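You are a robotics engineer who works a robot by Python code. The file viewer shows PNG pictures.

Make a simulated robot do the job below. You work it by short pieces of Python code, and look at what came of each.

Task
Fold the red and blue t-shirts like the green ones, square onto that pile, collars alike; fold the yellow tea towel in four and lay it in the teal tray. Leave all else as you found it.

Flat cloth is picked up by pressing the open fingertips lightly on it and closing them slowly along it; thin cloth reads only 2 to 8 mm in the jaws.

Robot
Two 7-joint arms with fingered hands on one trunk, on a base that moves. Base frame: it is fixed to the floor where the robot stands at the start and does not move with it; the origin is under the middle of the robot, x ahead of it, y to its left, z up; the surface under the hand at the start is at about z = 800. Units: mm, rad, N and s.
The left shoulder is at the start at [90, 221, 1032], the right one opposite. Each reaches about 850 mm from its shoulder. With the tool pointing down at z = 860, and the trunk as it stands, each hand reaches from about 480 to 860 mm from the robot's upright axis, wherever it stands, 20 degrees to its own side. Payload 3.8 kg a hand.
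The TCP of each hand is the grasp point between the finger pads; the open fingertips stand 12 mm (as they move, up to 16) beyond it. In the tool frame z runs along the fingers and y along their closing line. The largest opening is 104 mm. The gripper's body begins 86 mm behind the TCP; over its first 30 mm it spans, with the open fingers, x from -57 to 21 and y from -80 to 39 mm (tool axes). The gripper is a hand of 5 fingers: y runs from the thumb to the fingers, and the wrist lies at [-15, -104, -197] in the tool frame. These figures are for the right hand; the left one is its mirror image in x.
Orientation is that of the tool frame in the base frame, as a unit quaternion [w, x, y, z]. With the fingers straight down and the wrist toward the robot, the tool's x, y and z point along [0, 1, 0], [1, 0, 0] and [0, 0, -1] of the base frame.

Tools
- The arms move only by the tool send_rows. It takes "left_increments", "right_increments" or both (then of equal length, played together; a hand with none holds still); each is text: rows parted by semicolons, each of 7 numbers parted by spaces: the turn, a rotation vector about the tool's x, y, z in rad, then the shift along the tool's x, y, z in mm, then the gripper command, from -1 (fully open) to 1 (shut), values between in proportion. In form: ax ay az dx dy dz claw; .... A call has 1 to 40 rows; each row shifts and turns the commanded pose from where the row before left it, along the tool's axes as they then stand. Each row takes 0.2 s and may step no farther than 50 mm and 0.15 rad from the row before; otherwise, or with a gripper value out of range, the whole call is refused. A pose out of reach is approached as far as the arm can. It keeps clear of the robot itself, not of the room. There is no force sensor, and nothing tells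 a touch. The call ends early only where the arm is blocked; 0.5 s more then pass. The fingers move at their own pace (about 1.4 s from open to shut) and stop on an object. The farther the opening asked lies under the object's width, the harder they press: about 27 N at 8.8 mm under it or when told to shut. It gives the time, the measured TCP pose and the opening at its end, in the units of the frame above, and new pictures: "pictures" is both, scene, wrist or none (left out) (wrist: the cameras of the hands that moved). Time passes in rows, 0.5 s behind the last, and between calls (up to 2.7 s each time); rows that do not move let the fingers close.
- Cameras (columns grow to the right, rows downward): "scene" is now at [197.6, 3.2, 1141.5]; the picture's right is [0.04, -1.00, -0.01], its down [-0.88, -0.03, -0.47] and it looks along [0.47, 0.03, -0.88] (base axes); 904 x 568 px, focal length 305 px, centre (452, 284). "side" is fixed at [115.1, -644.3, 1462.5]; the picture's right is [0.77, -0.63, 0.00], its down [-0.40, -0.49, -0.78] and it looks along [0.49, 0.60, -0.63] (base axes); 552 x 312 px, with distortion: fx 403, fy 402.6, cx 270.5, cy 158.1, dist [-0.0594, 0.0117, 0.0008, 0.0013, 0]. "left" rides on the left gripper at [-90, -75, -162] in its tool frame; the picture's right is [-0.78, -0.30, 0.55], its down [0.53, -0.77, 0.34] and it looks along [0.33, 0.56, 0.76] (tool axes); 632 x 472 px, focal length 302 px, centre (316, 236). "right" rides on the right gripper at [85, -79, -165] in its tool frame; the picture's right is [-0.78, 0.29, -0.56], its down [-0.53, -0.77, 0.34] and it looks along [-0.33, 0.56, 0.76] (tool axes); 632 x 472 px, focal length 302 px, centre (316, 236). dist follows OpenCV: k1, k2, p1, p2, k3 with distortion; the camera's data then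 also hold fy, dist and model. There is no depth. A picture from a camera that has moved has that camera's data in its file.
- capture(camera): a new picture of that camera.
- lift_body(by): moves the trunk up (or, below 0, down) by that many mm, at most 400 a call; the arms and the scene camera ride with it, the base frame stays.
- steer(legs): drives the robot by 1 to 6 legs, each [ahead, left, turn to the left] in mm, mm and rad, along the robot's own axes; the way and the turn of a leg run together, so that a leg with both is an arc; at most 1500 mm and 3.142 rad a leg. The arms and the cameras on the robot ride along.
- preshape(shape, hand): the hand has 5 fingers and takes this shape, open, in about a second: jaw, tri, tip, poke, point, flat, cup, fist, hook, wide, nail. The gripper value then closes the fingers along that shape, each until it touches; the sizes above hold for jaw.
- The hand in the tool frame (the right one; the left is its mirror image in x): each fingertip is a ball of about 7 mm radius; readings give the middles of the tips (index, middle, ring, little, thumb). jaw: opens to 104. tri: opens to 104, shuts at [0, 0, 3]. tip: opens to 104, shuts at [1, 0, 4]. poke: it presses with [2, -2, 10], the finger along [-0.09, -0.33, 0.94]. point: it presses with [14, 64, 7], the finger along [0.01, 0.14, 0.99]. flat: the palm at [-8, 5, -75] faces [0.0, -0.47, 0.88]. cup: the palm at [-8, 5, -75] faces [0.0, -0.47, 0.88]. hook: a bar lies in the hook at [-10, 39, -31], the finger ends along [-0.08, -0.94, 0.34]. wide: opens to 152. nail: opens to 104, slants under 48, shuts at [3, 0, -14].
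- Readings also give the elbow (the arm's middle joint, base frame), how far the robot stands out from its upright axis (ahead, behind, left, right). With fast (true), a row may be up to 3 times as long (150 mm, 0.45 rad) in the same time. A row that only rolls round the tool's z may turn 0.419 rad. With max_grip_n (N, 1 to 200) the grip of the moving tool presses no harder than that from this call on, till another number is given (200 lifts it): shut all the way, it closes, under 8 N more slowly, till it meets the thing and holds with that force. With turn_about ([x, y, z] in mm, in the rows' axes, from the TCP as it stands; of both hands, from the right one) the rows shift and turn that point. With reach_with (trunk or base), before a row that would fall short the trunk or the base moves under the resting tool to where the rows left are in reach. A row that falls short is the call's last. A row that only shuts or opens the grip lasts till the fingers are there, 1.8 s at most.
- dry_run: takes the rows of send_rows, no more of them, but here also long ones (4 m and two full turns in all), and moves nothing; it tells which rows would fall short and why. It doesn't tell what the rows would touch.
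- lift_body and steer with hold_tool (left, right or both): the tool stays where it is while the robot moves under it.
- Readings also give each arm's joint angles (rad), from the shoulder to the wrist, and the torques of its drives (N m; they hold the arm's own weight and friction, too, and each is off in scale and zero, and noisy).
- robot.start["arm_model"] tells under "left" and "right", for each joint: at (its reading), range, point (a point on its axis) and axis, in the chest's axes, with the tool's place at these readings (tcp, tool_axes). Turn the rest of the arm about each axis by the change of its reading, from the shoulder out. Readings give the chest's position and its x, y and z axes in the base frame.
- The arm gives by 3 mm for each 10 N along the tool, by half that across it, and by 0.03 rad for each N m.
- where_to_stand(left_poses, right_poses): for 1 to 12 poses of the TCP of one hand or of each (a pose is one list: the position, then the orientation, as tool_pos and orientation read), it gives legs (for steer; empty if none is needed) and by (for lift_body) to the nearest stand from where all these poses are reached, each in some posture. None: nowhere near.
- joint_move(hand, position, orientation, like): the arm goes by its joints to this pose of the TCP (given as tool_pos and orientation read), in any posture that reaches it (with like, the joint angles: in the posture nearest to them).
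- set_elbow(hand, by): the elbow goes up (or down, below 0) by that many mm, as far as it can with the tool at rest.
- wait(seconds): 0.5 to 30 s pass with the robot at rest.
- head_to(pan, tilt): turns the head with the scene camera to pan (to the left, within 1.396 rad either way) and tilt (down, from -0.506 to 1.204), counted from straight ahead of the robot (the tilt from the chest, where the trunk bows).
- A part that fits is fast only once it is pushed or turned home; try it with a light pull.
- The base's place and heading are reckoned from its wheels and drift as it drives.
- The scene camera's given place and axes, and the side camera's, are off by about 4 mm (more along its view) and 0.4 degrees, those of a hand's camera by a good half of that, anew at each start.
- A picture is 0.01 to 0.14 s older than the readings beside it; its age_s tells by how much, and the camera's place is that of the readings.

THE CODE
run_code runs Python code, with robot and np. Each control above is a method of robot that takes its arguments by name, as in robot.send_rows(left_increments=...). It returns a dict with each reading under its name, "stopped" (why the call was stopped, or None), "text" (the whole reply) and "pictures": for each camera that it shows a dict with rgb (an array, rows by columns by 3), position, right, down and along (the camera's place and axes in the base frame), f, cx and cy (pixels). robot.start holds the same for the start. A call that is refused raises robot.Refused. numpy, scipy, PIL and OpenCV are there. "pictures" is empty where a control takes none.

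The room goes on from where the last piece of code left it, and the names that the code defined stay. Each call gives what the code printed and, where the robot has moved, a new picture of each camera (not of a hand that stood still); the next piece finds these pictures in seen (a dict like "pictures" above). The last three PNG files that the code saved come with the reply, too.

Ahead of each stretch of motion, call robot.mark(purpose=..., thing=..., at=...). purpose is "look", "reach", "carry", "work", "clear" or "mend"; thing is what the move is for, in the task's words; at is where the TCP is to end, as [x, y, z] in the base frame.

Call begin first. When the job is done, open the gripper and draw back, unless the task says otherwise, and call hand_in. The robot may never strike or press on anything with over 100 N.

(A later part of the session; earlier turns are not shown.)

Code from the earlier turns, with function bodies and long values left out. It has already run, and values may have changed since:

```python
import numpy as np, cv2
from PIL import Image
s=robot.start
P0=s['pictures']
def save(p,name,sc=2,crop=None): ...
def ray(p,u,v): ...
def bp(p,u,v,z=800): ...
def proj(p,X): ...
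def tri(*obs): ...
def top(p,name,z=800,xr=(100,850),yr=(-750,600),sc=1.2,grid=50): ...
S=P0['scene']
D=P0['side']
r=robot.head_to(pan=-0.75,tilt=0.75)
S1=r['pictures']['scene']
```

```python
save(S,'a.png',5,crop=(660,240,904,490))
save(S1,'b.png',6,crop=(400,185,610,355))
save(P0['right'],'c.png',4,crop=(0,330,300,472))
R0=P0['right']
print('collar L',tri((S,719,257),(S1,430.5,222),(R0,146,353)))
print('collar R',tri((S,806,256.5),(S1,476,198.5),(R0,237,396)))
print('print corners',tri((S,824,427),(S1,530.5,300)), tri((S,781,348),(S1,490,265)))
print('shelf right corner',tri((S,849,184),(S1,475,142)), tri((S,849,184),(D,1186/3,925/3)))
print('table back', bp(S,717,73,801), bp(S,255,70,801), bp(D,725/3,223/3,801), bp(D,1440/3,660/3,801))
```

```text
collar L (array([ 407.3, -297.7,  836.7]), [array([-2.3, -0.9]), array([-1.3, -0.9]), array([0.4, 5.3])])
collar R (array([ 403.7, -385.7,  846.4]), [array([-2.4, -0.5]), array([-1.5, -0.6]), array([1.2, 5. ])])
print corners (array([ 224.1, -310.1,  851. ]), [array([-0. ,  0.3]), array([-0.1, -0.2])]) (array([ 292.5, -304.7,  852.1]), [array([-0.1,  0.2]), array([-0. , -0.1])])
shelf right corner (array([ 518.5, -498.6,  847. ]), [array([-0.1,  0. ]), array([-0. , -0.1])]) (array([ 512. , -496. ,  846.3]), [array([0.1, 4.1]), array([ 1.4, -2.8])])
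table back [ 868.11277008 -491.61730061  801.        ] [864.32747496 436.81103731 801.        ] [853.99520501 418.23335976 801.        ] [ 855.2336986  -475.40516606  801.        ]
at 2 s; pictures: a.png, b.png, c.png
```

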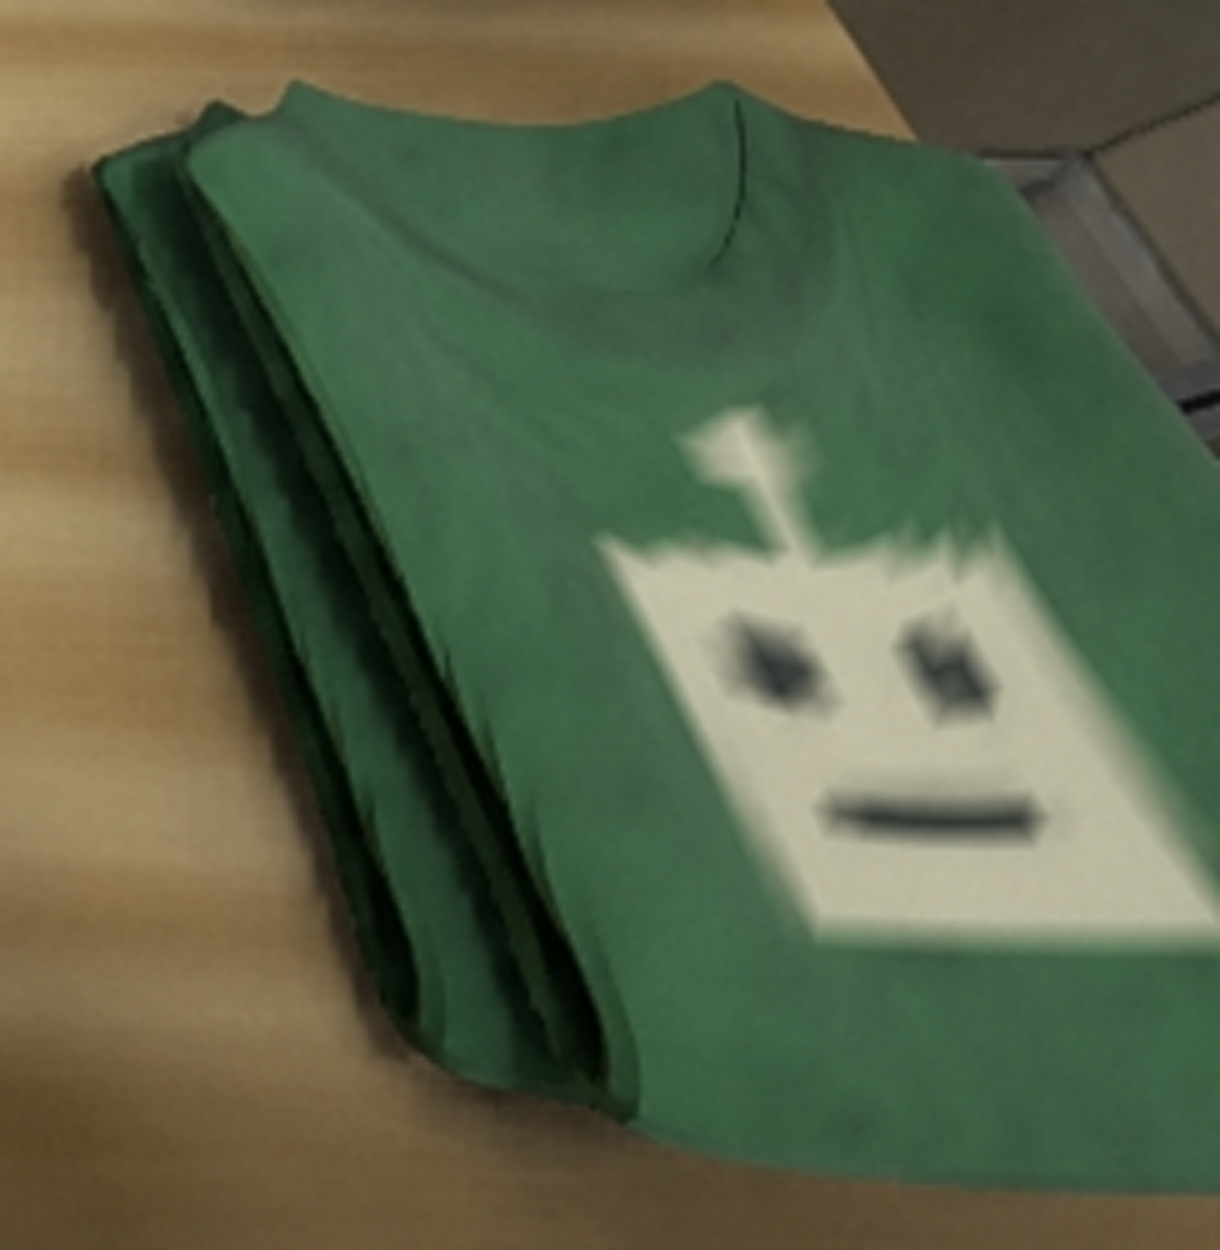

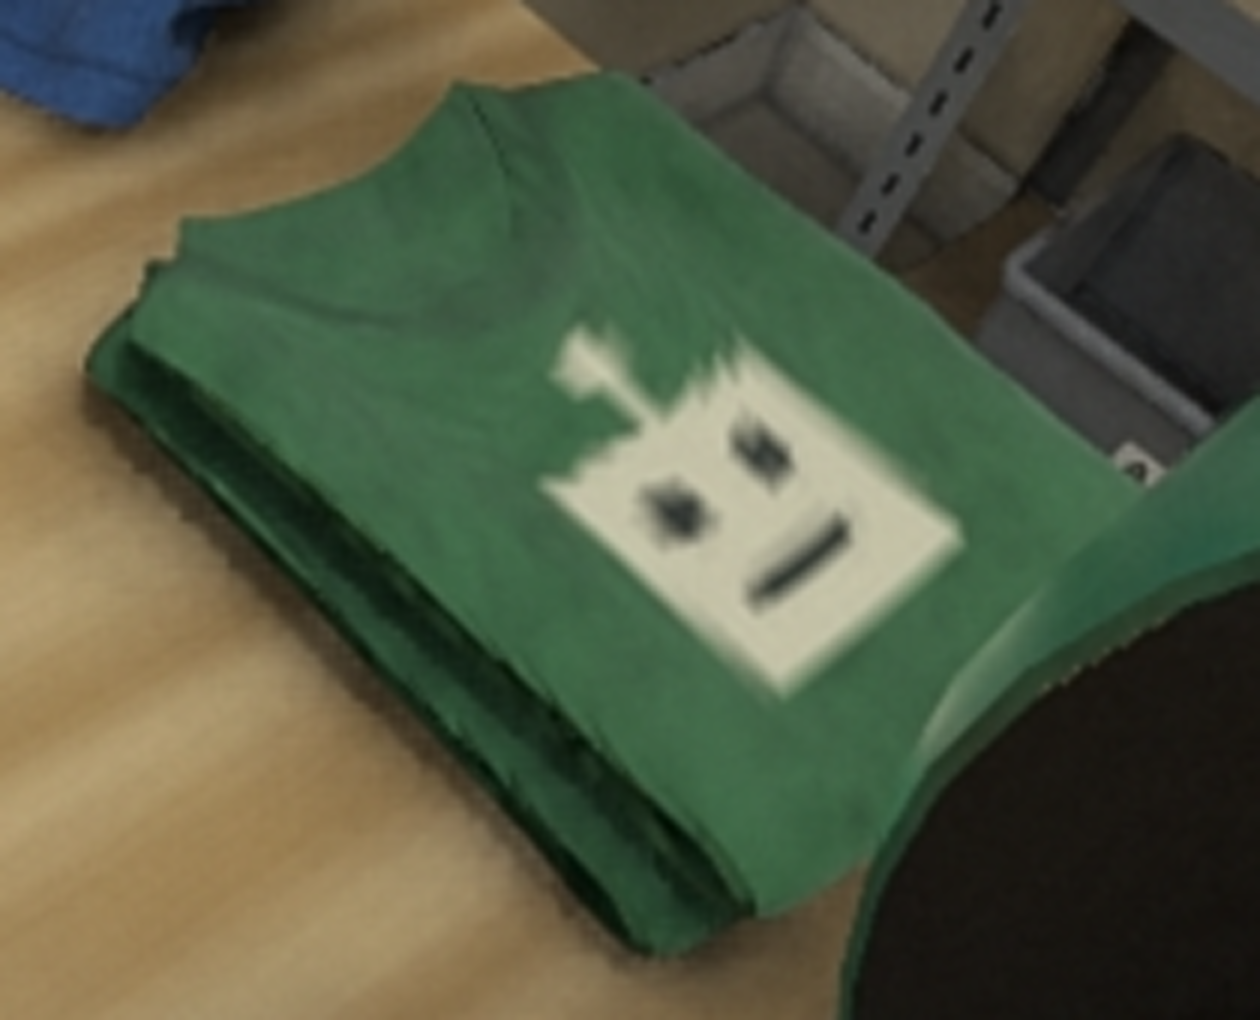

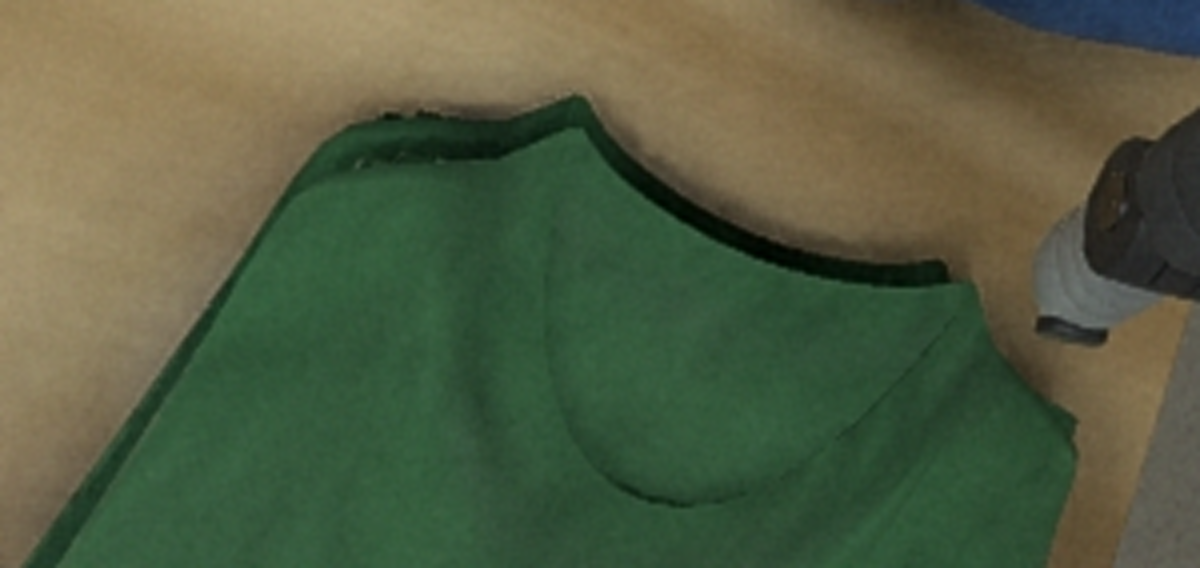

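```python
from scipy.spatial.transform import Rotation as Rot
# shelf: side cam + assumption of wall at x=856
def bpx(p,u,v,x):
    d=ray(p,u,v); o=np.array(p['position']); return (o+d*(x-o[0])/d[0]).round(0)
b=bpx(D,1508/3,203/3,856); print('shelf back right top',b)
for n,(u,v) in dict(fr=(1262,352),fl=(769,106)).items(): print(n,bp(D,u/3,v/3,b[2]).round(0))
for n,(u,v) in dict(tfr=(1190,289),tfl=(836,124)).items(): print(n,bp(D,u/3,v/3,b[2]).round(0))
for n,(u,v) in dict(rfr=(1195,250),rfl=(836,80),rbl=(1060,12),rbr=(1422,140)).items(): print(n,bp(D,u/3,v/3,b[2]+30).round(0))
print(tri((D,1262/3,352/3),(R0,592,78)),tri((D,1256/3,376/3),(R0,560,92)))
def Rdown(yaw=0,tilt=0,roll=0):
    # yaw: direction of tool y (thumb->fingers) from base x; tilt>0: fingers lean forward (along tool y)
    R0_=np.array([[0,1,0],[1,0,0],[0,0,-1.]]).T
    return Rot.from_euler('z',yaw,degrees=True).as_matrix()@Rot.from_euler('y',-tilt,degrees=True).as_matrix()@Rot.from_euler('x',roll,degrees=True).as_matrix()@R0_
def quat(R):
    q=Rot.from_matrix(R).as_quat(); return [q[3],q[0],q[1],q[2]]
def q2R(q): return Rot.from_quat([q[1],q[2],q[3],q[0]]).as_matrix()
def pose(p,R): return [float(a) for a in list(p)+quat(R)]
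Rd=Rdown()
for L,Rr in [([(220,290,812),(520,290,830)],[(305,-20,812),(440,-20,830)]),
             ([(700,290,812),(390,290,830)],[(610,-20,812),(470,-20,830)]),
             ([(220,290,812),(700,290,812)],[(305,-20,812),(610,-20,812)])]:
    r=robot.where_to_stand(left_poses=[pose(p,Rd) for p in L],right_poses=[pose(p,Rd) for p in Rr])
    print(r['text'])
```

```text
shelf back right top [ 856. -401. 1142.]
fr [ 596. -403. 1142.]
fl [ 598.   -8. 1142.]
tfr [ 618. -344. 1142.]
tfl [ 614.  -61. 1142.]
rfr [ 605. -349. 1172.]
rfl [ 614.  -61. 1172.]
rbl [ 832.  -60. 1172.]
rbr [ 827. -351. 1172.]
(array([ 602.3, -400.4, 1136.4]), [array([-0.,  1.]), array([ 1.8, -2.7])]) (array([ 604.9, -399.2, 1121. ]), [array([-0. ,  0.6]), array([ 1. , -1.6])])
legs: []
by: 200.0
legs: [[0.0, -75.0, 0.0]]
by: 0.0
legs: None
by: None
at 2 s; pictures: scene, side
```

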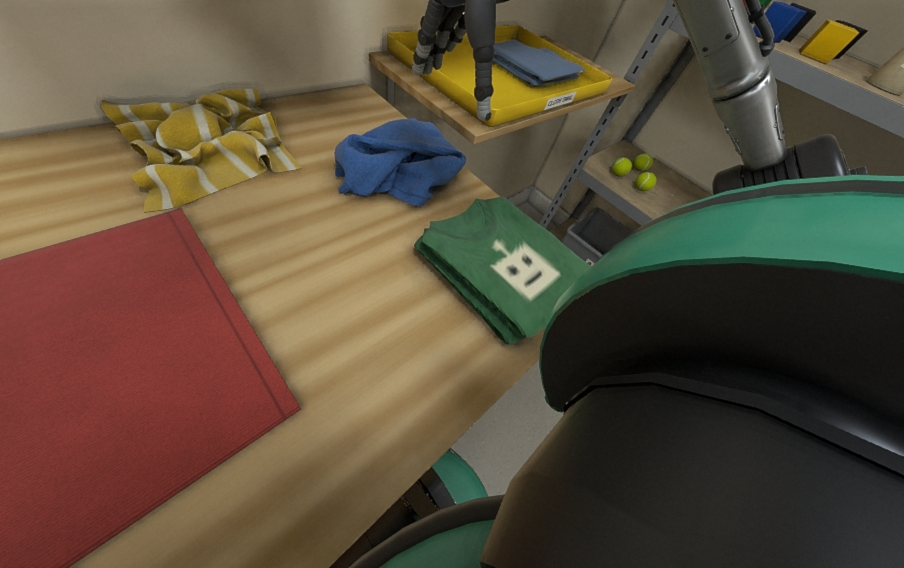

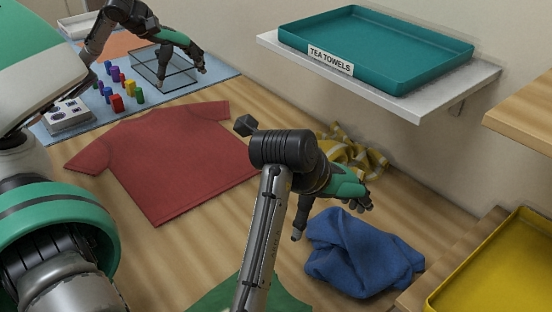

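```python
from scipy.optimize import least_squares
AM=s['arm_model']
def rotm(a,t):
    K=np.array([[0,-a[2],a[1]],[a[2],0,-a[0]],[-a[1],a[0],0]]); return np.eye(3)+np.sin(t)*K+(1-np.cos(t))*K@K
AMn={h:dict(at=np.array(m['at']),rng=np.array(m['range']),pt=np.array(m['point']),ax=np.array([np.array(a)/np.linalg.norm(a) for a in m['axis']]),tcp=np.array(m['tcp']),R=np.array(m['tool_axes']).T) for h,m in AM.items()}
def fk(h,q,chest):
    m=AMn[h]; R=np.array(chest[1]).T.copy(); t=np.array(chest[0],float); pts=[];axs=[]
    for i in range(7):
        pts.append(R@m['pt'][i]+t); axs.append(R@m['ax'][i])
        Ri=rotm(m['ax'][i],q[i]-m['at'][i]); t=t+R@(m['pt'][i]-Ri@m['pt'][i]); R=R@Ri
    return R@m['tcp']+t,R@m['R'],np.array(pts),np.array(axs)
def chest_of(r): return (np.array(r['chest position']),np.array(r['chest axes']))
C0=chest_of(s)
for h in ('left','right'):
    p,R,pts,ax=fk(h,s[h+'_joint angles'],C0); print(p.round(1),s[h+'_tool_pos']); print(pts.round(0))
def ik(h,p,R,chest,q0,marg=0.03,it=60):
    m=AMn[h]; q=np.array(q0,float); lo=m['rng'][:,0]+marg; hi=m['rng'][:,1]-marg; q=np.clip(q,lo,hi)
    for k in range(it):
        pp,RR,pts,ax=fk(h,q,chest)
        e=np.r_[(np.array(p)-pp)/300,Rot.from_matrix(R@RR.T).as_rotvec()]
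        if np.linalg.norm(e)<1e-3: break
        J=np.vstack([np.cross(ax,pp-pts).T/300,ax.T])
        free=np.ones(7)
        for _ in range(3):
            Jf=J*free; dq=Jf.T@np.linalg.solve(Jf@Jf.T+1e-3*np.eye(6),e)
            bad=((q<=lo+1e-6)&(dq<0))|((q>=hi-1e-6)&(dq>0))
            if not bad.any(): break
            free[bad]=0
        dq*=min(1,0.3/(np.abs(dq).max()+1e-9)); q=np.clip(q+dq,lo,hi)
    return q,np.linalg.norm(e),pts
def mkchest(x,y,z,pitch,yaw=0):
    R=Rot.from_euler('z',yaw).as_matrix()@Rot.from_euler('y',pitch).as_matrix(); return (np.array([x,y,z],float),R.T)
def reachmap(h,chest,R,z=812,xs=range(900,100,-50),ys=range(450,-451,-50)):
    print('    ',' '.join('%4d'%y for y in ys))
    for x in xs:
        row=[]
        for y in ys:
            q,e,pts=ik(h,(x,y,z),R,chest,s[h+'_joint angles'],it=40)
            row.append('%4d'%(pts[3][2]) if e<2e-3 else '   .')
        print('%4d'%x,' '.join(row))
reachmap('left',C0,Rd)
reachmap('left',mkchest(40,0,1243,0.2),Rd)
```

```text
[ 505.7  167.7 1013.3] [505.8, 166.9, 1013.3]
[[  90.  152. 1032.]
 [  90.  221. 1032.]
 [ 151.  280. 1012.]
 [ 313.  406.  983.]
 [ 359.  343. 1058.]
 [ 400.  184. 1210.]
 [ 433.  184. 1166.]]
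[ 463.5 -353.1  981.3] [463.8, -353.1, 981.5]
[[  90. -152. 1032.]
 [  90. -221. 1032.]
 [  91. -308. 1020.]
 [ 117. -512. 1006.]
 [ 204. -483. 1065.]
 [ 358. -367. 1178.]
 [ 391. -367. 1134.]]
      450  400  350  300  250  200  150  100   50    0  -50 -100 -150 -200 -250 -300 -350 -400 -450
 900    .    .    .    .    .    .    .    .    .    .    .    .    .    .    .    .    .    .    .
 850    .    .    .    .    .    .    .    .    .    .    .    .    .    .    .    .    .    .    .
 800    .    . 1012  984  977  976  980  991    .    .    .    .    .    .    .    .    .    .    .
 750  973  955  946  941  939  939  942  947  955  968  990    .    .    .    .    .    .    .    .
 700  941  934  929  925  922  921  922  926  932  941  954  971    .    .    .    .    .    .    .
 650  936  932  926  920  915  912  911  913  917  925  935  948  965    .    .    .    .    .    .
 600  954  947  938  926  916  909  904  903  907  913  922  933  947  965    .    .    .    .    .
 550 1027 1001  972  947  927  911  902  898  899  905  913  923  936  951    .    .    .    .    .
 500 1103 1100 1075 1001  951  920  903  895  894  898  906  916  927  943  969    .    .    .    .
 450 1132 1137 1132 1108 1008    .  906  893  890  893  900  913  931  948  965    .    .    .    .
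 400 1143 1155    .    .    .    .    .    .  886  905  928  944  957  968  978    .    .    .    .
 350 1148    .    .    .    .    .    .    .    .  955  977  985  987  990    .    .    .    .    .
 300  790    .    .    .    .    .    .    .    .    . 1010 1013 1014 1015    .    .    .    .    .
 250    .    .    .    .    .    .    .    .    .    . 1041 1041 1041    .    .    .    .    .    .
 200    .    .    .    .    .    .    .    .    .    .    . 1062    .    .    .    .    .    .    .
 150    .    .    .    .    .    .    .    .    .    .    .    .    .    .    .    .    .    .    .
      450  400  350  300  250  200  150  100   50    0  -50 -100 -150 -200 -250 -300 -350 -400 -450
 900    .    .    .    .    .    .    .    .    .    .    .    .    .    .    .    .    .    .    .
 850    .    .    .    .    .    .    .    .    .    .    .    .    .    .    .    .    .    .    .
 800    .    .    .    .    .    .    .    .    .    .    .    .    .    .    .    .    .    .    .
 750    .    .    . 1106 1097 1096 1099 1110    .    .    .    .    .    .    .    .    .    .    .
 700 1102 1087 1080 1074 1070 1068 1067 1069 1075 1086 1111    .    .    .    .    .    .    .    .
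 650 1085 1080 1075 1068 1063 1058 1054 1053 1055 1061 1071 1088    .    .    .    .    .    .    .
 600 1095 1091 1083 1074 1064 1055 1048 1044 1044 1046 1052 1063 1081    .    .    .    .    .    .
 550 1122 1115 1102 1088 1073 1059 1048 1040 1036 1036 1040 1048 1061 1081    .    .    .    .    .
 500 1171 1155 1136 1112 1089 1068 1051 1038 1031 1029 1031 1037 1048 1063    .    .    .    .    .
 450 1222 1208 1181 1146 1112 1082 1058 1039 1028 1023 1023 1028 1038 1051    .    .    .    .    .
 400 1253 1245 1226 1188 1141 1100 1066 1041 1025 1018 1017 1021 1030 1042 1059    .    .    .    .
 350 1265 1265 1255 1224 1173 1120 1077 1044 1023 1012 1010 1014 1023 1035 1051    .    .    .    .
 300 1265 1274 1272 1249 1199    . 1087 1047 1021 1007 1004 1008 1017 1039 1038    .    .    .    .
 250 1265 1268 1281    .    .    .    . 1049 1019 1004 1000 1014 1040 1061 1008    .    .    .    .
 200 1272 1263 1273    .    .    .    .    . 1015 1001 1035 1060 1074 1054  985    .    .    .    .
 150 1292 1275    .    .    .    .    .    . 1007 1092 1088 1093 1061 1017  974    .    .    .    .
at 2 s; pictures: none, as the robot has not moved
```

```python
print('collar L',tri((S,719,257),(S1,430.5,222),(R0,145.5,362)))
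print('collar R',tri((S,805,256.5),(S1,476,198.5),(R0,243,401)))
for yaw in (90,60,45):
  for L,Rr in [([(225,290,812),(370,290,940),(510,290,830)],[(305,-10,812),(440,-10,830)]),
             ([(690,290,812),(390,290,830)],[(610,-10,812),(470,-10,830)])]:
    r=robot.where_to_stand(left_poses=[pose(p,Rdown(-yaw)) for p in L],right_poses=[pose(p,Rdown(yaw)) for p in Rr])
    print(yaw,r['text'].replace('\n',' '))
for yaw in (-90,-60):
    reachmap('left',mkchest(30,0,1243,0.1),Rdown(yaw),ys=range(450,-151,-50))
reachmap('left',C0,Rdown(-90),ys=range(450,-151,-50))
```

```text
collar L (array([ 404.8, -298.2,  837.7]), [array([-0.4,  0.5]), array([ 0.2, -0.4]), array([-0.1, -0.4])])
collar R (array([ 405.4, -392. ,  842.1]), [array([-0.2,  0.5]), array([-0.2, -0.4]), array([0.1, 0.2])])
90 legs: [[0.0, -75.0, 0.0]] by: 0.0
90 legs: [[75.0, 75.0, 0.0]] by: 0.0
60 legs: [] by: 100.0
60 legs: [[75.0, 0.0, 0.0]] by: 0.0
45 legs: [[-75.0, -75.0, 0.0]] by: 0.0
45 legs: [] by: -100.0
      450  400  350  300  250  200  150  100   50    0  -50 -100 -150
 900    .    .    .    .    .    .    .    .    .    .    .    .    .
 850    .    .    .    .    .    .    .    .    .    .    .    .    .
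 800    .    .    .    .    .    .    .    .    .    .    .    .    .
 750    .    .    .    .    .    .    .    .    .    .    .    .    .
 700    .    .    .    .    .    .    .    .    .    .    .    .    .
 650    .    .    .    .    .    .    .    .    .    .    .    .    .
 600    .    .    . 1114 1094 1086 1082 1081 1083 1089 1103    .    .
 550    . 1107 1087 1078 1072 1067 1063 1061 1061 1063 1068 1077 1094
 500 1105 1086 1077 1072 1067 1062 1057 1053 1051 1051 1053 1059 1068
 450 1085 1091 1085 1075 1072 1066 1058 1051 1046 1043 1043 1047 1054
 400 1076 1074 1078 1101 1084 1076 1065 1054 1044 1038 1036 1038 1044
 350 1063 1062 1065 1079 1112 1088 1078 1061 1045 1034 1028 1027 1032
 300 1050 1050 1054 1068 1089 1132 1096 1071 1048 1031 1021 1018 1021
 250 1041 1043 1049 1060 1080 1102 1115 1085 1053 1029 1014 1008 1011
 200 1036 1040 1049 1063 1082 1103 1146 1103 1061 1029 1009 1000 1002
 150 1034 1041 1054 1073 1097 1119    .    .    . 1031 1005  994  996
      450  400  350  300  250  200  150  100   50    0  -50 -100 -150
 900    .    .    .    .    .    .    .    .    .    .    .    .    .
 850    .    .    .    .    .    .    .    .    .    .    .    .    .
 800    .    .    .    .    .    .    .    .    .    .    .    .    .
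 750    .    .    .    .    .    .    .    .    .    .    .    .    .
 700    .    .    .    .    .    .    .    .    .    .    .    .    .
 650    .    .    . 1103 1089 1083 1080 1080 1083 1088 1101    .    .
 600    . 1098 1084 1077 1073 1069 1066 1065 1065 1067 1072 1080 1096
 550 1093 1084 1080 1077 1073 1068 1063 1059 1056 1056 1058 1063 1072
 500 1122 1102 1091 1089 1083 1076 1067 1059 1052 1048 1048 1051 1057
 450 1172 1166 1139 1112 1103 1091 1076 1062 1051 1043 1039 1040 1045
 400 1209 1209 1201 1170 1133 1112 1091 1069 1051 1038 1031 1030 1035
 350 1068 1237 1235 1224 1187 1145 1109 1078 1052 1035 1024 1021 1025
 300 1040 1050 1262 1254 1238 1187 1134 1091 1056 1032 1019 1014 1016
 250 1031 1041 1057 1079 1264 1224 1161 1105 1062 1032 1014 1007 1010
 200 1027 1039 1058 1081 1122 1241    .    . 1069 1032 1010 1003 1007
 150 1026 1040 1063 1094 1116    .    .    .    . 1032 1007 1001 1007
      450  400  350  300  250  200  150  100   50    0  -50 -100 -150
 900    .    .    .    .    .    .    .    .    .    .    .    .    .
 850    .    .    .    .    .    .    .    .    .    .    .    .    .
 800    .    .    .    .    .    .    .    .    .    .    .    .    .
 750    .    .    .    .    .    .    .    .    .    .    .    .    .
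 700    .    .    .    .    .    .    .    .    .    .    .    .    .
 650    .    . 1003  969  955  948  944  944  947  954  966  989    .
 600 1010  962  944  933  926  920  917  917  919  923  930  942  958
 550  951  936  926  919  912  906  903  900  901  903  909  918  930
 500  944  934  926  918  909  902  895  890  889  890  894  901  912
 450  949  951  947  933  919  906  894  886  880  879  882  888  898
 400  911  905  908  924  940  922  901  885  875  871  872  878  887
 350  895  870  866  873  892  930  918  890  872  864  863  869  879
 300  900  873  849  839  851    .    .    .    .    .  854  860  872
 250  910  883  858    .    .    .    .    .    .    .    .  853  865
 200  925  900  877    .    .    .    .    .    .    .    .    .  866
 150  947  924    .    .    .    .    .    .    .    .    .    .  875
at 2 s; pictures: scene, side
```

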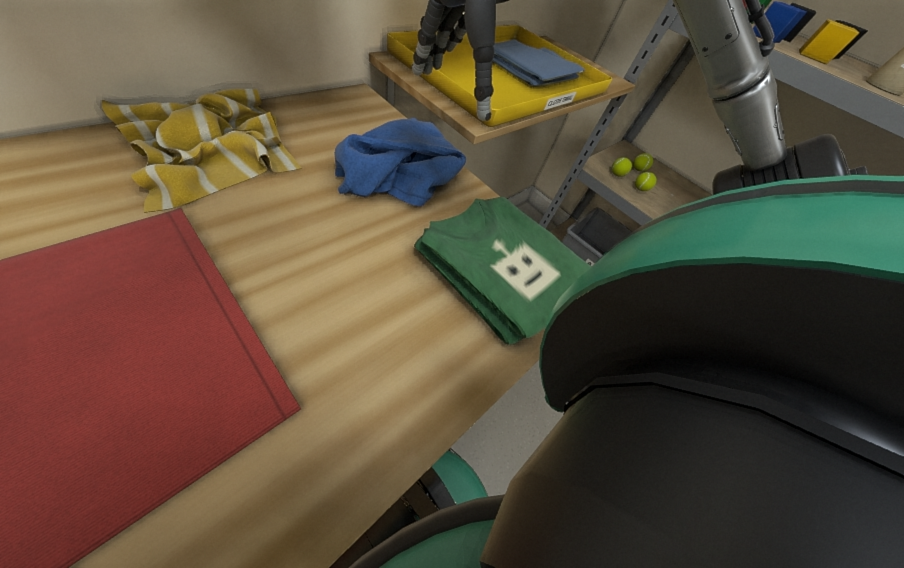

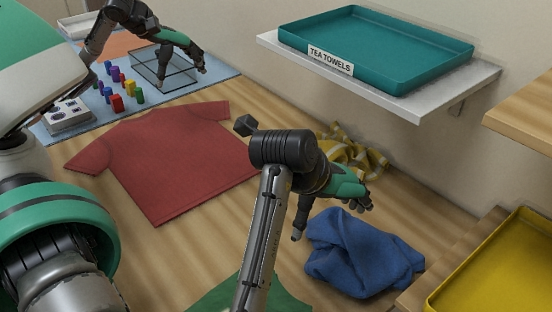

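```python
ST={}
def upd(r):
    for k,v in r.items():
        if k not in('pictures','text'): ST[k]=v
    return r
def brief(r=None):
    if r is not None: upd(r)
    print('t',ST['t'],'stopped',ST.get('stopped'),'base',ST['robot x, y, heading'],'chest',ST['chest position'],ST['chest axes'][0])
    for h in('left','right'):
        print(h,ST[h+'_tool_pos'],ST[h+'_orientation'],'open',ST[h+'_opening'],'elb',ST[h+'_elbow'],'q',ST[h+'_joint angles'],'tau',ST[h+'_joint torques'])
robot.mark(purpose='reach',thing='red t-shirt',at=[230,290,812])
r=robot.lift_body(by=200,hold_tool='both'); brief(r); print(r['text'])
r=robot.head_to(pan=0.15,tilt=1.0); brief(r)
S2=r['pictures']['scene']; print({k:v for k,v in S2.items() if k!='rgb'})
top(S2,'a.png',z=803)
```

```text
t 5.2 stopped None base [-1.4, -1.0, -0.001] chest [-16.0, -0.3, 1253.4] [0.9989, 0.0, -0.0475]
left [505.5, 167.0, 1012.7] [0.004, 0.707, 0.707, 0.001] open 103.6 elb [194.0, 428.7, 1132.9] q [0.922, 0.867, -0.904, 2.025, 0.695, -1.44, 0.927] tau [13.04, 4.17, 8.13, 1.61, -0.53, 0.48, 0.04]
right [463.5, -352.9, 981.4] [0.004, 0.705, 0.709, 0.0] open 103.6 elb [55.0, -492.0, 1142.0] q [0.066, 1.19, -0.059, 2.056, 0.902, -1.136, 0.517] tau [7.4, 11.19, 6.57, 2.19, -0.3, 0.42, 0.19]
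t: 5.2
left_tool_pos: [505.5, 167.0, 1012.7]
left_orientation: [0.004, 0.707, 0.707, 0.001]
left_opening: 103.6
left_shape: jaw
left_fingertips: [[-5.4, 58.4, 2.7], [11.2, 58.1, 4.0], [27.5, 59.7, 0.1], [43.2, 57.2, -18.4], [-0.3, -59.1, 2.8]]
left_joint angles: [0.922, 0.867, -0.904, 2.025, 0.695, -1.44, 0.927]
left_joint torques: [13.04, 4.17, 8.13, 1.61, -0.53, 0.48, 0.04]
left_elbow: [194.0, 428.7, 1132.9]
right_tool_pos: [463.5, -352.9, 981.4]
right_orientation: [0.004, 0.705, 0.709, 0.0]
right_opening: 103.6
right_shape: jaw
right_fingertips: [[5.4, 58.4, 3.6], [-11.1, 59.4, 4.1], [-28.1, 59.5, 0.1], [-43.2, 56.5, -18.5], [0.0, -59.0, 2.0]]
right_joint angles: [0.066, 1.19, -0.059, 2.056, 0.902, -1.136, 0.517]
right_joint torques: [7.4, 11.19, 6.57, 2.19, -0.3, 0.42, 0.19]
right_elbow: [55.0, -492.0, 1142.0]
trunk travel left (down, up): [-325.0, 131.0]
robot x, y, heading: [-1.4, -1.0, -0.001]
stands out: [580.0, 320.0, 510.0, 570.0]
chest position: [-16.0, -0.3, 1253.4]
chest axes: [[0.9989, 0.0, -0.0475], [0.0, 1.0, 0.0], [0.0475, 0.0, 0.9989]]
head pan, tilt: [-0.749, 0.75]
t 6.8 stopped None base [-1.4, -1.0, -0.001] chest [-16.1, -0.3, 1253.4] [0.9989, 0.0, -0.0475]
left [505.5, 167.0, 1013.2] [0.004, 0.707, 0.707, 0.001] open 103.6 elb [194.0, 429.0, 1134.0] q [0.922, 0.867, -0.904, 2.025, 0.696, -1.44, 0.927] tau [12.41, 4.32, 7.96, 1.35, -0.6, 0.62, -0.03]
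right [463.6, -353.0, 981.4] [0.004, 0.705, 0.709, 0.0] open 103.6 elb [55.0, -492.0, 1142.0] q [0.068, 1.19, -0.061, 2.054, 0.904, -1.136, 0.515] tau [7.7, 10.49, 6.67, 1.81, -0.23, 0.42, 0.11]
{'position': array([  89. ,   10.4, 1368.2]), 'right': array([ 0.148 , -0.989 , -0.0071]), 'down': array([-0.8575, -0.1247, -0.4992]), 'along': array([ 0.4928,  0.0799, -0.8665]), 'f': 304.9, 'cx': 452.0, 'cy': 284.0, 'age_s': 0.109}
at 7 s; pictures: scene, side, a.png
```

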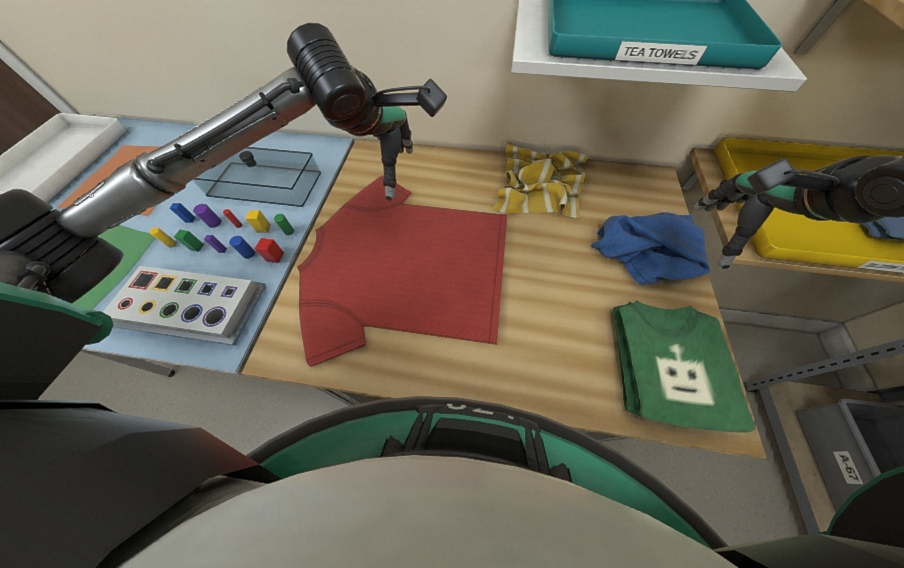

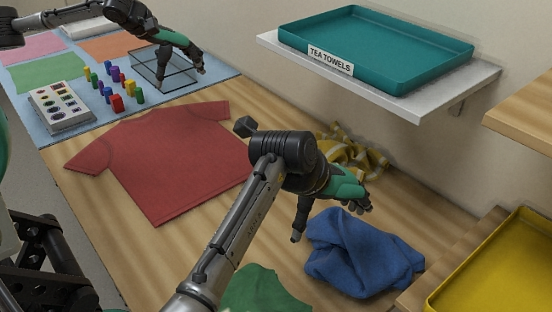

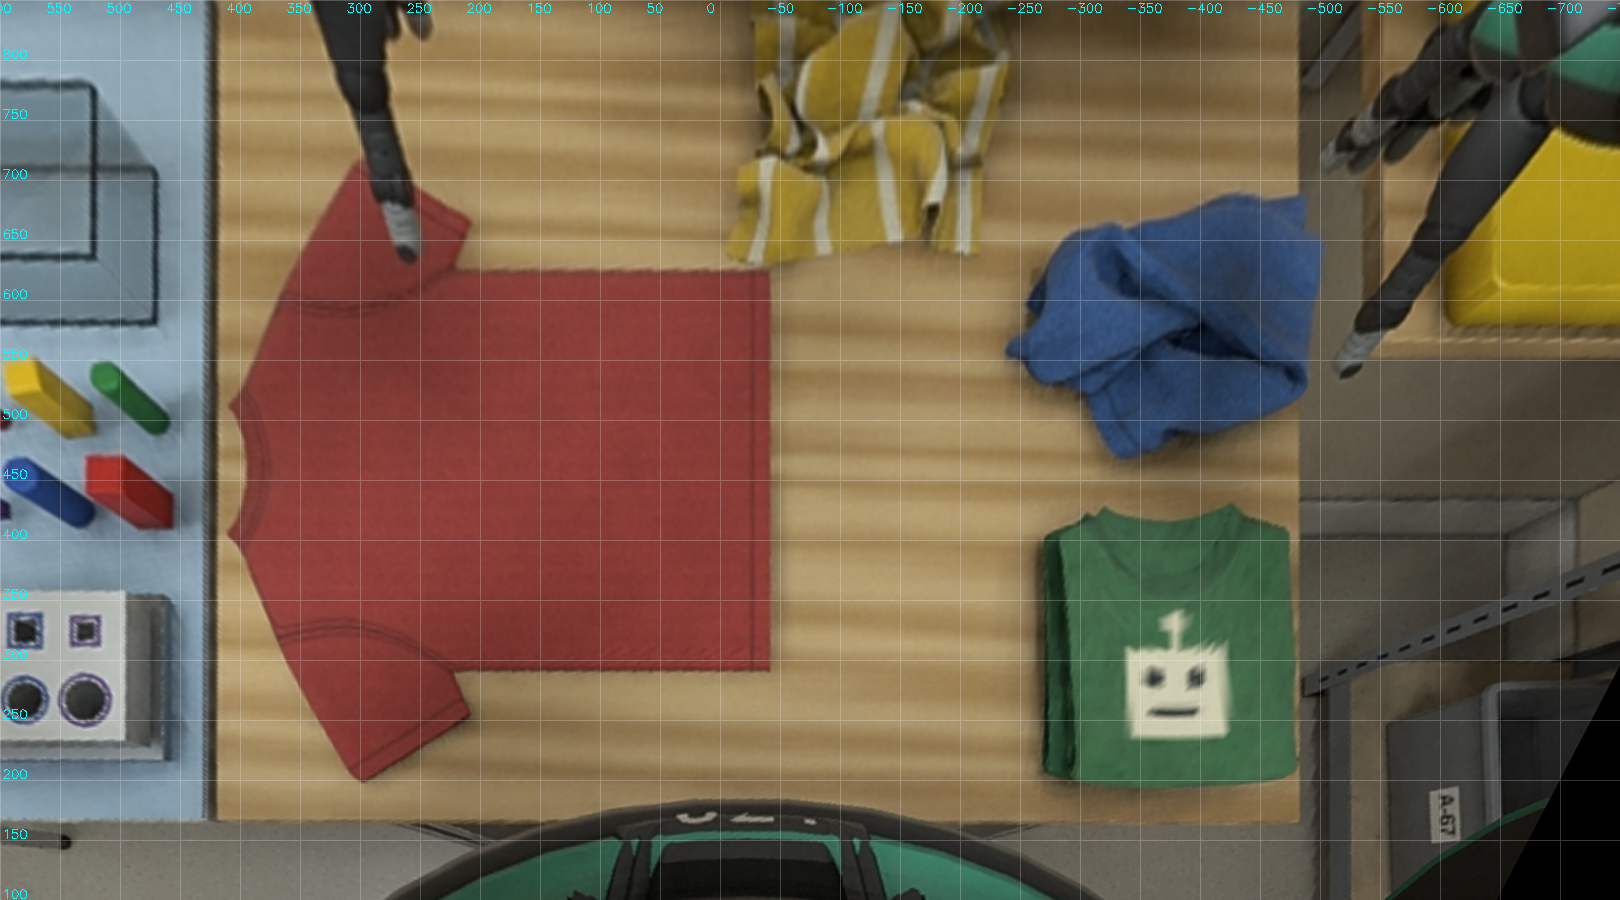

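```python
from scipy.interpolate import PchipInterpolator, CubicSpline
from scipy.spatial.transform import Slerp
CMD={h:[np.array(ST[h+'_tool_pos']),q2R(ST[h+'_orientation']),104.] for h in('left','right')}
def resync(h):
    CMD[h][0]=np.array(ST[h+'_tool_pos'],float); CMD[h][1]=q2R(ST[h+'_orientation'])
def path(h,wps,start=None,ease=True):
    """wps: list of (nrows,pos,R,opening); None keeps. smooth pchip in time"""
    p,R,o=start or CMD[h]
    T=[0];P=[np.array(p,float)];Rs=[R];O=[o]
    for n,p_,R_,o_ in wps:
        T.append(T[-1]+n);P.append(P[-1] if p_ is None else np.array(p_,float));Rs.append(Rs[-1] if R_ is None else R_);O.append(O[-1] if o_ is None else o_)
    T=np.array(T,float);P=np.array(P); t=np.arange(1,int(T[-1])+1)
    if len(T)==2:
        u=t/T[-1]; u=(0.5*u+0.5*(3*u*u-2*u**3)) if ease else u; t2=u*T[-1]
        pos=P[0]+u[:,None]*(P[1]-P[0])
    else:
        t2=t.astype(float); pos=PchipInterpolator(T,P)(t2)
    rr=Slerp(T,Rot.from_matrix(np.array(Rs)))(np.clip(t2,0,T[-1])).as_matrix(); oo=np.interp(t,T,O)
    return [[pos[i],rr[i],oo[i]] for i in range(len(t))]
def rows(h,tr,start=None):
    p,R,o=start or CMD[h]; out=[]; mx=[0,0]
    for p2,R2,o2 in tr:
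        a=Rot.from_matrix(R.T@R2).as_rotvec(); d=R.T@(np.array(p2)-p)
        mx=[max(mx[0],np.linalg.norm(d)),max(mx[1],np.linalg.norm(a))]
        out.append('%.5f %.5f %.5f %.3f %.3f %.3f %.4f'%(*a,*d,np.clip(1-o2/52,-1,1))); p,R=np.array(p2),R2
    return ';'.join(out),mx
def pad(L,Rr):
    if L and Rr:
        n=max(len(L),len(Rr)); L=L+[L[-1]]*(n-len(L)); Rr=Rr+[Rr[-1]]*(n-len(Rr))
    return L,Rr
def sim(h,tr,chest=None,q0=None,every=0):
    q=np.array(q0 if q0 is not None else ST[h+'_joint angles']); chest=chest or chest_of(ST); bad=[]; ez=1e9; mm=9
    for i,(p,R,o) in enumerate(tr):
        q,e,pts=ik(h,p,R,chest,q)
        if e>3e-3: bad.append((i,round(e,3)))
        ez=min(ez,pts[3][2])
        if every and i%every==0: print(i,np.round(p),q.round(2),'elb',pts[3].round(),'wr',pts[5].round())
    print(h,'sim bad',bad,'min elbow z',round(ez),'q end',q.round(2))
    return q
def dry(L=None,Rr=None):
    L,Rr=pad(L,Rr); kw={}
    for h,tr in(('left',L),('right',Rr)):
        if tr:
            if len(tr)>40: tr=[tr[i] for i in np.unique(np.linspace(0,len(tr)-1,40).round().astype(int))]
            kw[h+'_increments'],mx=rows(h,tr); print(h,len(tr),'max step',np.round(mx,3))
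    print(robot.dry_run(**kw)['text'])
def go(L=None,Rr=None,pics='none',quiet=False,**kw):
    L,Rr=pad(L,Rr); n=len(L or Rr)
    for h,tr in(('left',L),('right',Rr)):
        if tr:
            mx=rows(h,tr)[1]; k=3 if kw.get('fast') else 1
            assert mx[0]<=50*k and mx[1]<=0.15*k,(h,mx)
    for a in range(0,n,40):
        k2=dict(kw)
        for h,tr in(('left',L),('right',Rr)):
            if tr: k2[h+'_increments']=rows(h,tr[a:a+40])[0]
        if pics!='none' and a+40>=n: k2['pictures']=pics
        r=upd(robot.send_rows(**k2))
        for h,tr in(('left',L),('right',Rr)):
            if tr: e=tr[a:a+40][-1]; CMD[h]=[np.array(e[0],float),e[1],e[2]]
        if r['stopped']: print('STOPPED',r['stopped']); print(r['text']); break
    if not quiet:
        for h,tr in(('left',L),('right',Rr)):
            if tr: print(h,'at',ST[h+'_tool_pos'],'err',(np.array(ST[h+'_tool_pos'])-CMD[h][0]).round(1),'rot',Rot.from_matrix(q2R(ST[h+'_orientation'])@CMD[h][1].T).as_rotvec().round(3),'open',ST[h+'_opening'],'tau',ST[h+'_joint torques'])
    return r
def RW(yaw,lx=0,ly=0):
    """hand down with closing line at yaw; then the fingers lean toward +x by lx and toward +y by ly (deg)"""
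    return Rot.from_euler('y',-lx,degrees=True).as_matrix()@Rot.from_euler('x',ly,degrees=True).as_matrix()@Rdown(yaw)
print(RW(0,20,0)[:,2],RW(0,0,20)[:,2])
L=path('left',[(12,(240,272,850),RW(-75),48),(3,(240,272,812),None,None),(8,(369,272,920),RW(-75,-15),0),(8,(495,272,830),RW(-75,-30),0)])
Rr=path('right',[(12,(305,-5,850),RW(80),48),(3,(305,-5,812),None,None),(8,(369,0,870),RW(80,-15),0),(8,(430,0,830),RW(80,-30),0)])
sim('left',L,every=5);sim('right',Rr,every=5);dry(L,Rr)
```

```text
[ 0.34202014  0.         -0.93969262] [ 0.          0.34202014 -0.93969262]
0 [467. 182. 999.] [ 0.82  1.03 -0.88  2.16  0.75 -1.32  0.87] elb [ 156.  460. 1144.] wr [ 363.  209. 1195.]
5 [313. 243. 930.] [ 0.45  1.76 -0.97  2.45  0.99 -0.46  0.37] elb [  26.  512. 1288.] wr [ 239.  319. 1126.]
10 [242. 271. 863.] [ 0.3   1.79 -1.08  2.28  2.01 -0.36 -1.22] elb [  28.  512. 1291.] wr [ 218.  374. 1060.]
15 [244. 272. 817.] [ 0.29  1.61 -1.09  2.12  1.95 -0.48 -1.3 ] elb [  41.  514. 1240.] wr [ 238.  377. 1014.]
20 [331. 272. 903.] [ 0.53  1.42 -0.87  1.95  1.92 -1.04 -0.99] elb [  72.  506. 1201.] wr [ 357.  377. 1099.]
25 [417. 272. 908.] [ 0.8   1.01 -0.88  1.46  1.82 -1.45 -0.94] elb [ 157.  455. 1136.] wr [ 474.  377. 1097.]
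30 [495. 272. 830.] [ 1.18  0.29 -1.    0.09  1.63 -1.65 -1.45] elb [ 272.  316. 1128.] wr [ 575.  375. 1012.]
left sim bad [(30, np.float64(0.029))] min elbow z 1119 q end [ 1.18  0.29 -1.    0.09  1.63 -1.65 -1.45]
0 [ 440. -302.  972.] [ 0.04  1.17 -0.1   2.17  0.87 -1.13  0.52] elb [  52. -489. 1136.] wr [ 337. -329. 1169.]
5 [ 349. -101.  919.] [ 0.21  0.88 -0.61  2.37  0.64 -1.19  0.29] elb [  79. -435. 1059.] wr [ 278. -179. 1116.]
10 [306.  -8. 862.] [ 0.37  0.69 -0.92  2.16  0.82 -1.1  -0.24] elb [ 115. -390. 1029.] wr [ 291. -112. 1059.]
15 [307.  -5. 814.] [ 0.38  0.65 -0.98  1.98  0.93 -1.03 -0.45] elb [ 121. -379. 1024.] wr [ 310. -110. 1012.]
20 [350.  -1. 861.] [ 0.57  0.55 -0.91  1.82  1.18 -1.24 -0.47] elb [ 169. -353. 1034.] wr [ 385. -106. 1055.]
25 [392.   0. 865.] [ 0.7   0.41 -0.89  1.51  1.34 -1.37 -0.55] elb [ 206. -317. 1043.] wr [ 459. -105. 1051.]
30 [430.   0. 830.] [ 0.83  0.21 -0.89  1.    1.44 -1.44 -0.75] elb [ 241. -261. 1058.] wr [ 526. -105. 1003.]
right sim bad [] min elbow z 1024 q end [ 0.83  0.21 -0.89  1.    1.44 -1.44 -0.75]
left 31 max step [43.983  0.109]
right 31 max step [56.569  0.116]
left hand would fall short: row 31 (row 31: the arm is stretched; short by 7.0 mm and 0.0 rad; the last pose is in reach with the trunk moved by -100.0 mm; with reach_with the robot looks for a place from which the rows are in reach)
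left fingertips at the last pose, as now bent (base frame): [[502.0, 214.0, 824.0], [516.0, 218.0, 814.0], [532.0, 221.0, 810.0], [554.0, 228.0, 819.0], [482.0, 329.0, 837.0]]
right fingertips at the last pose, as now bent (base frame): [[434.0, 58.0, 826.0], [448.0, 56.0, 817.0], [464.0, 53.0, 812.0], [486.0, 49.0, 821.0], [421.0, -58.0, 834.0]]
at 7 s; pictures: scene, side
```

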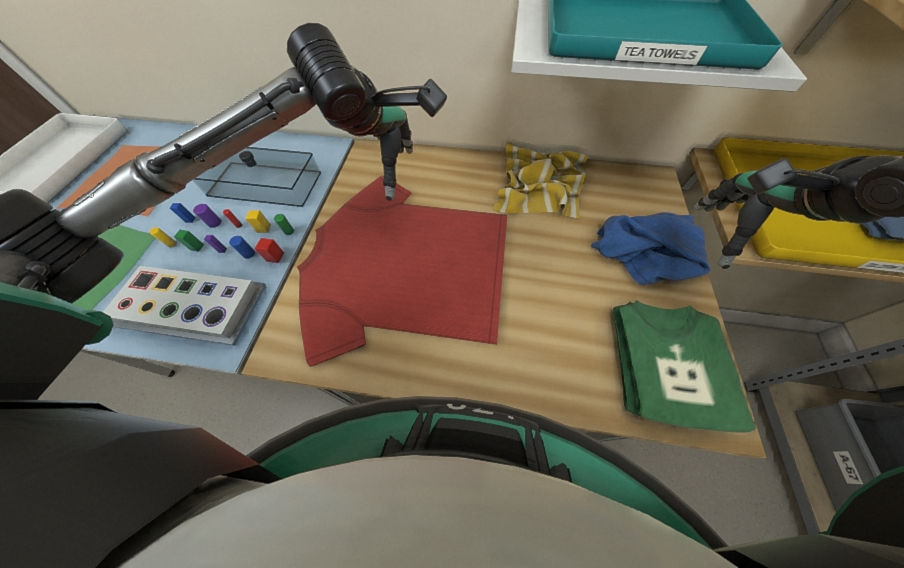

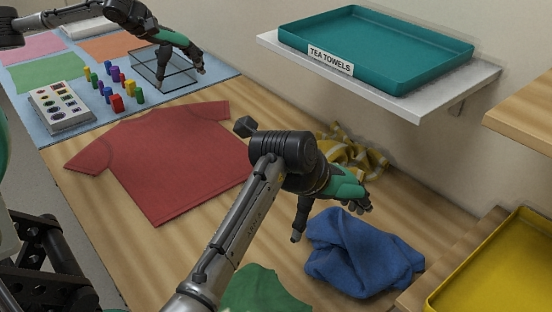

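```python
robot.mark(purpose='reach',thing='red t-shirt, near sleeve and hem corner',at=[240,272,835])
L=path('left',[(14,(240,272,835),RW(-75),48)])
Rr=path('right',[(14,(305,-3,835),RW(80),48)])
r=go(L,Rr,pics='both'); print(ST['left_fingertips'],ST['right_fingertips']); brief()
```

```text
left at [239.8, 272.4, 834.7] err [-0.2  0.4 -0.3] rot [-0.008  0.001 -0.001] open 44.0 tau [4.02, 9.76, 5.12, 1.01, 0.22, 0.21, 0.09]
right at [306.5, -2.6, 834.9] err [ 1.5  0.4 -0.1] rot [-0.002 -0.004 -0.006] open 46.6 tau [6.54, 1.42, 4.35, 4.77, 0.4, 0.54, 0.19]
[[-6.2, 28.3, 3.6], [11.1, 30.5, 4.8], [27.4, 31.8, 0.2], [43.3, 34.3, -12.5], [-0.1, -26.2, 3.2]] [[5.3, 31.3, 4.5], [-11.2, 31.3, 4.1], [-27.1, 31.3, 0.2], [-43.2, 33.8, -12.3], [1.2, -30.4, 2.2]]
t 10.1 stopped None base [-1.4, -1.0, -0.001] chest [-16.1, -0.0, 1253.4] [0.9989, 0.0, -0.0474]
left [239.8, 272.4, 834.7] [0.004, 0.992, 0.13, -0.001] open 44.0 elb [32.9, 514.0, 1260.0] q [0.379, 1.679, -1.175, 2.187, 2.009, -0.442, -1.356] tau [4.02, 9.76, 5.12, 1.01, 0.22, 0.21, 0.09]
right [306.5, -2.6, 834.9] [0.002, 0.09, 0.996, -0.001] open 46.6 elb [111.0, -375.0, 1018.0] q [0.328, 0.632, -0.902, 2.058, 0.867, -1.098, -0.438] tau [6.54, 1.42, 4.35, 4.77, 0.4, 0.54, 0.19]
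at 10 s; pictures: scene, right, left, side
```

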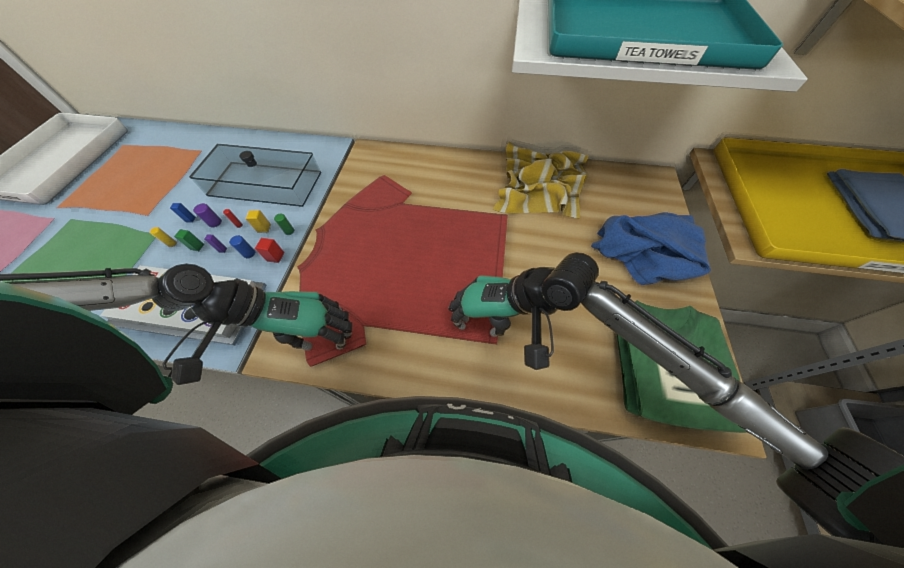

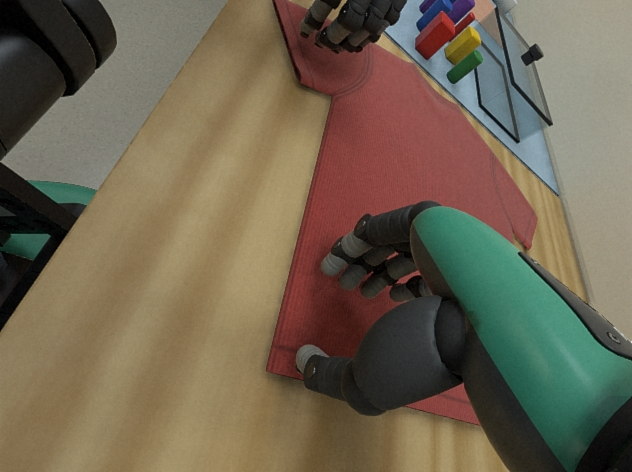

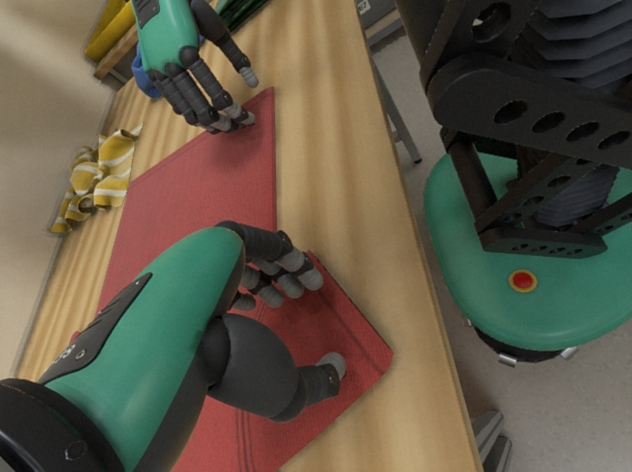

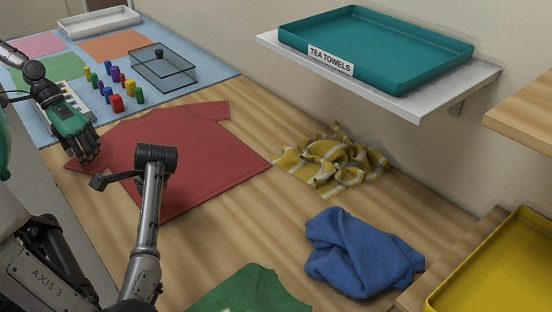

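```python
def tips(h):
    return np.array(ST[h+'_tool_pos'])+np.array(ST[h+'_fingertips'])@q2R(ST[h+'_orientation']).T
def markimg(p,pts,name=None,sc=2,crop=None,col=(0,255,255)):
    im=cv2.resize(p['rgb'],None,fx=sc,fy=sc,interpolation=cv2.INTER_CUBIC)
    for X in pts:
        u,v=proj(p,X); cv2.circle(im,(int((u+.5)*sc),int((v+.5)*sc)),3,col,-1)
    if crop: im=im[int(crop[1]*sc):int(crop[3]*sc),int(crop[0]*sc):int(crop[2]*sc)]
    if name: Image.fromarray(im).save(name)
    return im
ims=[]
for h in('left','right'):
    t=tips(h); d=t.copy(); d[:,2]=804; print(t.round())
    ims.append(markimg(seen[h],list(t)+list(d),None,3,crop=(200,190,450,440)))
Image.fromarray(np.hstack(ims)).save('a.png')
print(tri((seen['right'],266.5,371.5),(seen['left'],273,87),(S,498.5,353)))
print(bp(seen['right'],266.5,371.5,803),bp(seen['left'],393,355,803))
```

```text
[[241. 243. 831.]
 [258. 246. 830.]
 [274. 249. 835.]
 [290. 251. 847.]
 [233. 298. 831.]]
[[307.  29. 830.]
 [323.  26. 831.]
 [339.  23. 835.]
 [355.  23. 847.]
 [300. -32. 833.]]
(array([293. , -41.2, 803.1]), [array([9.3, 0.3]), array([ 4.7, -1.7]), array([-0.4, -0.7])])
[286.91733645 -42.22337975 803.        ] [207.37880571 294.63886628 803.        ]
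at 10 s; pictures: a.png
```

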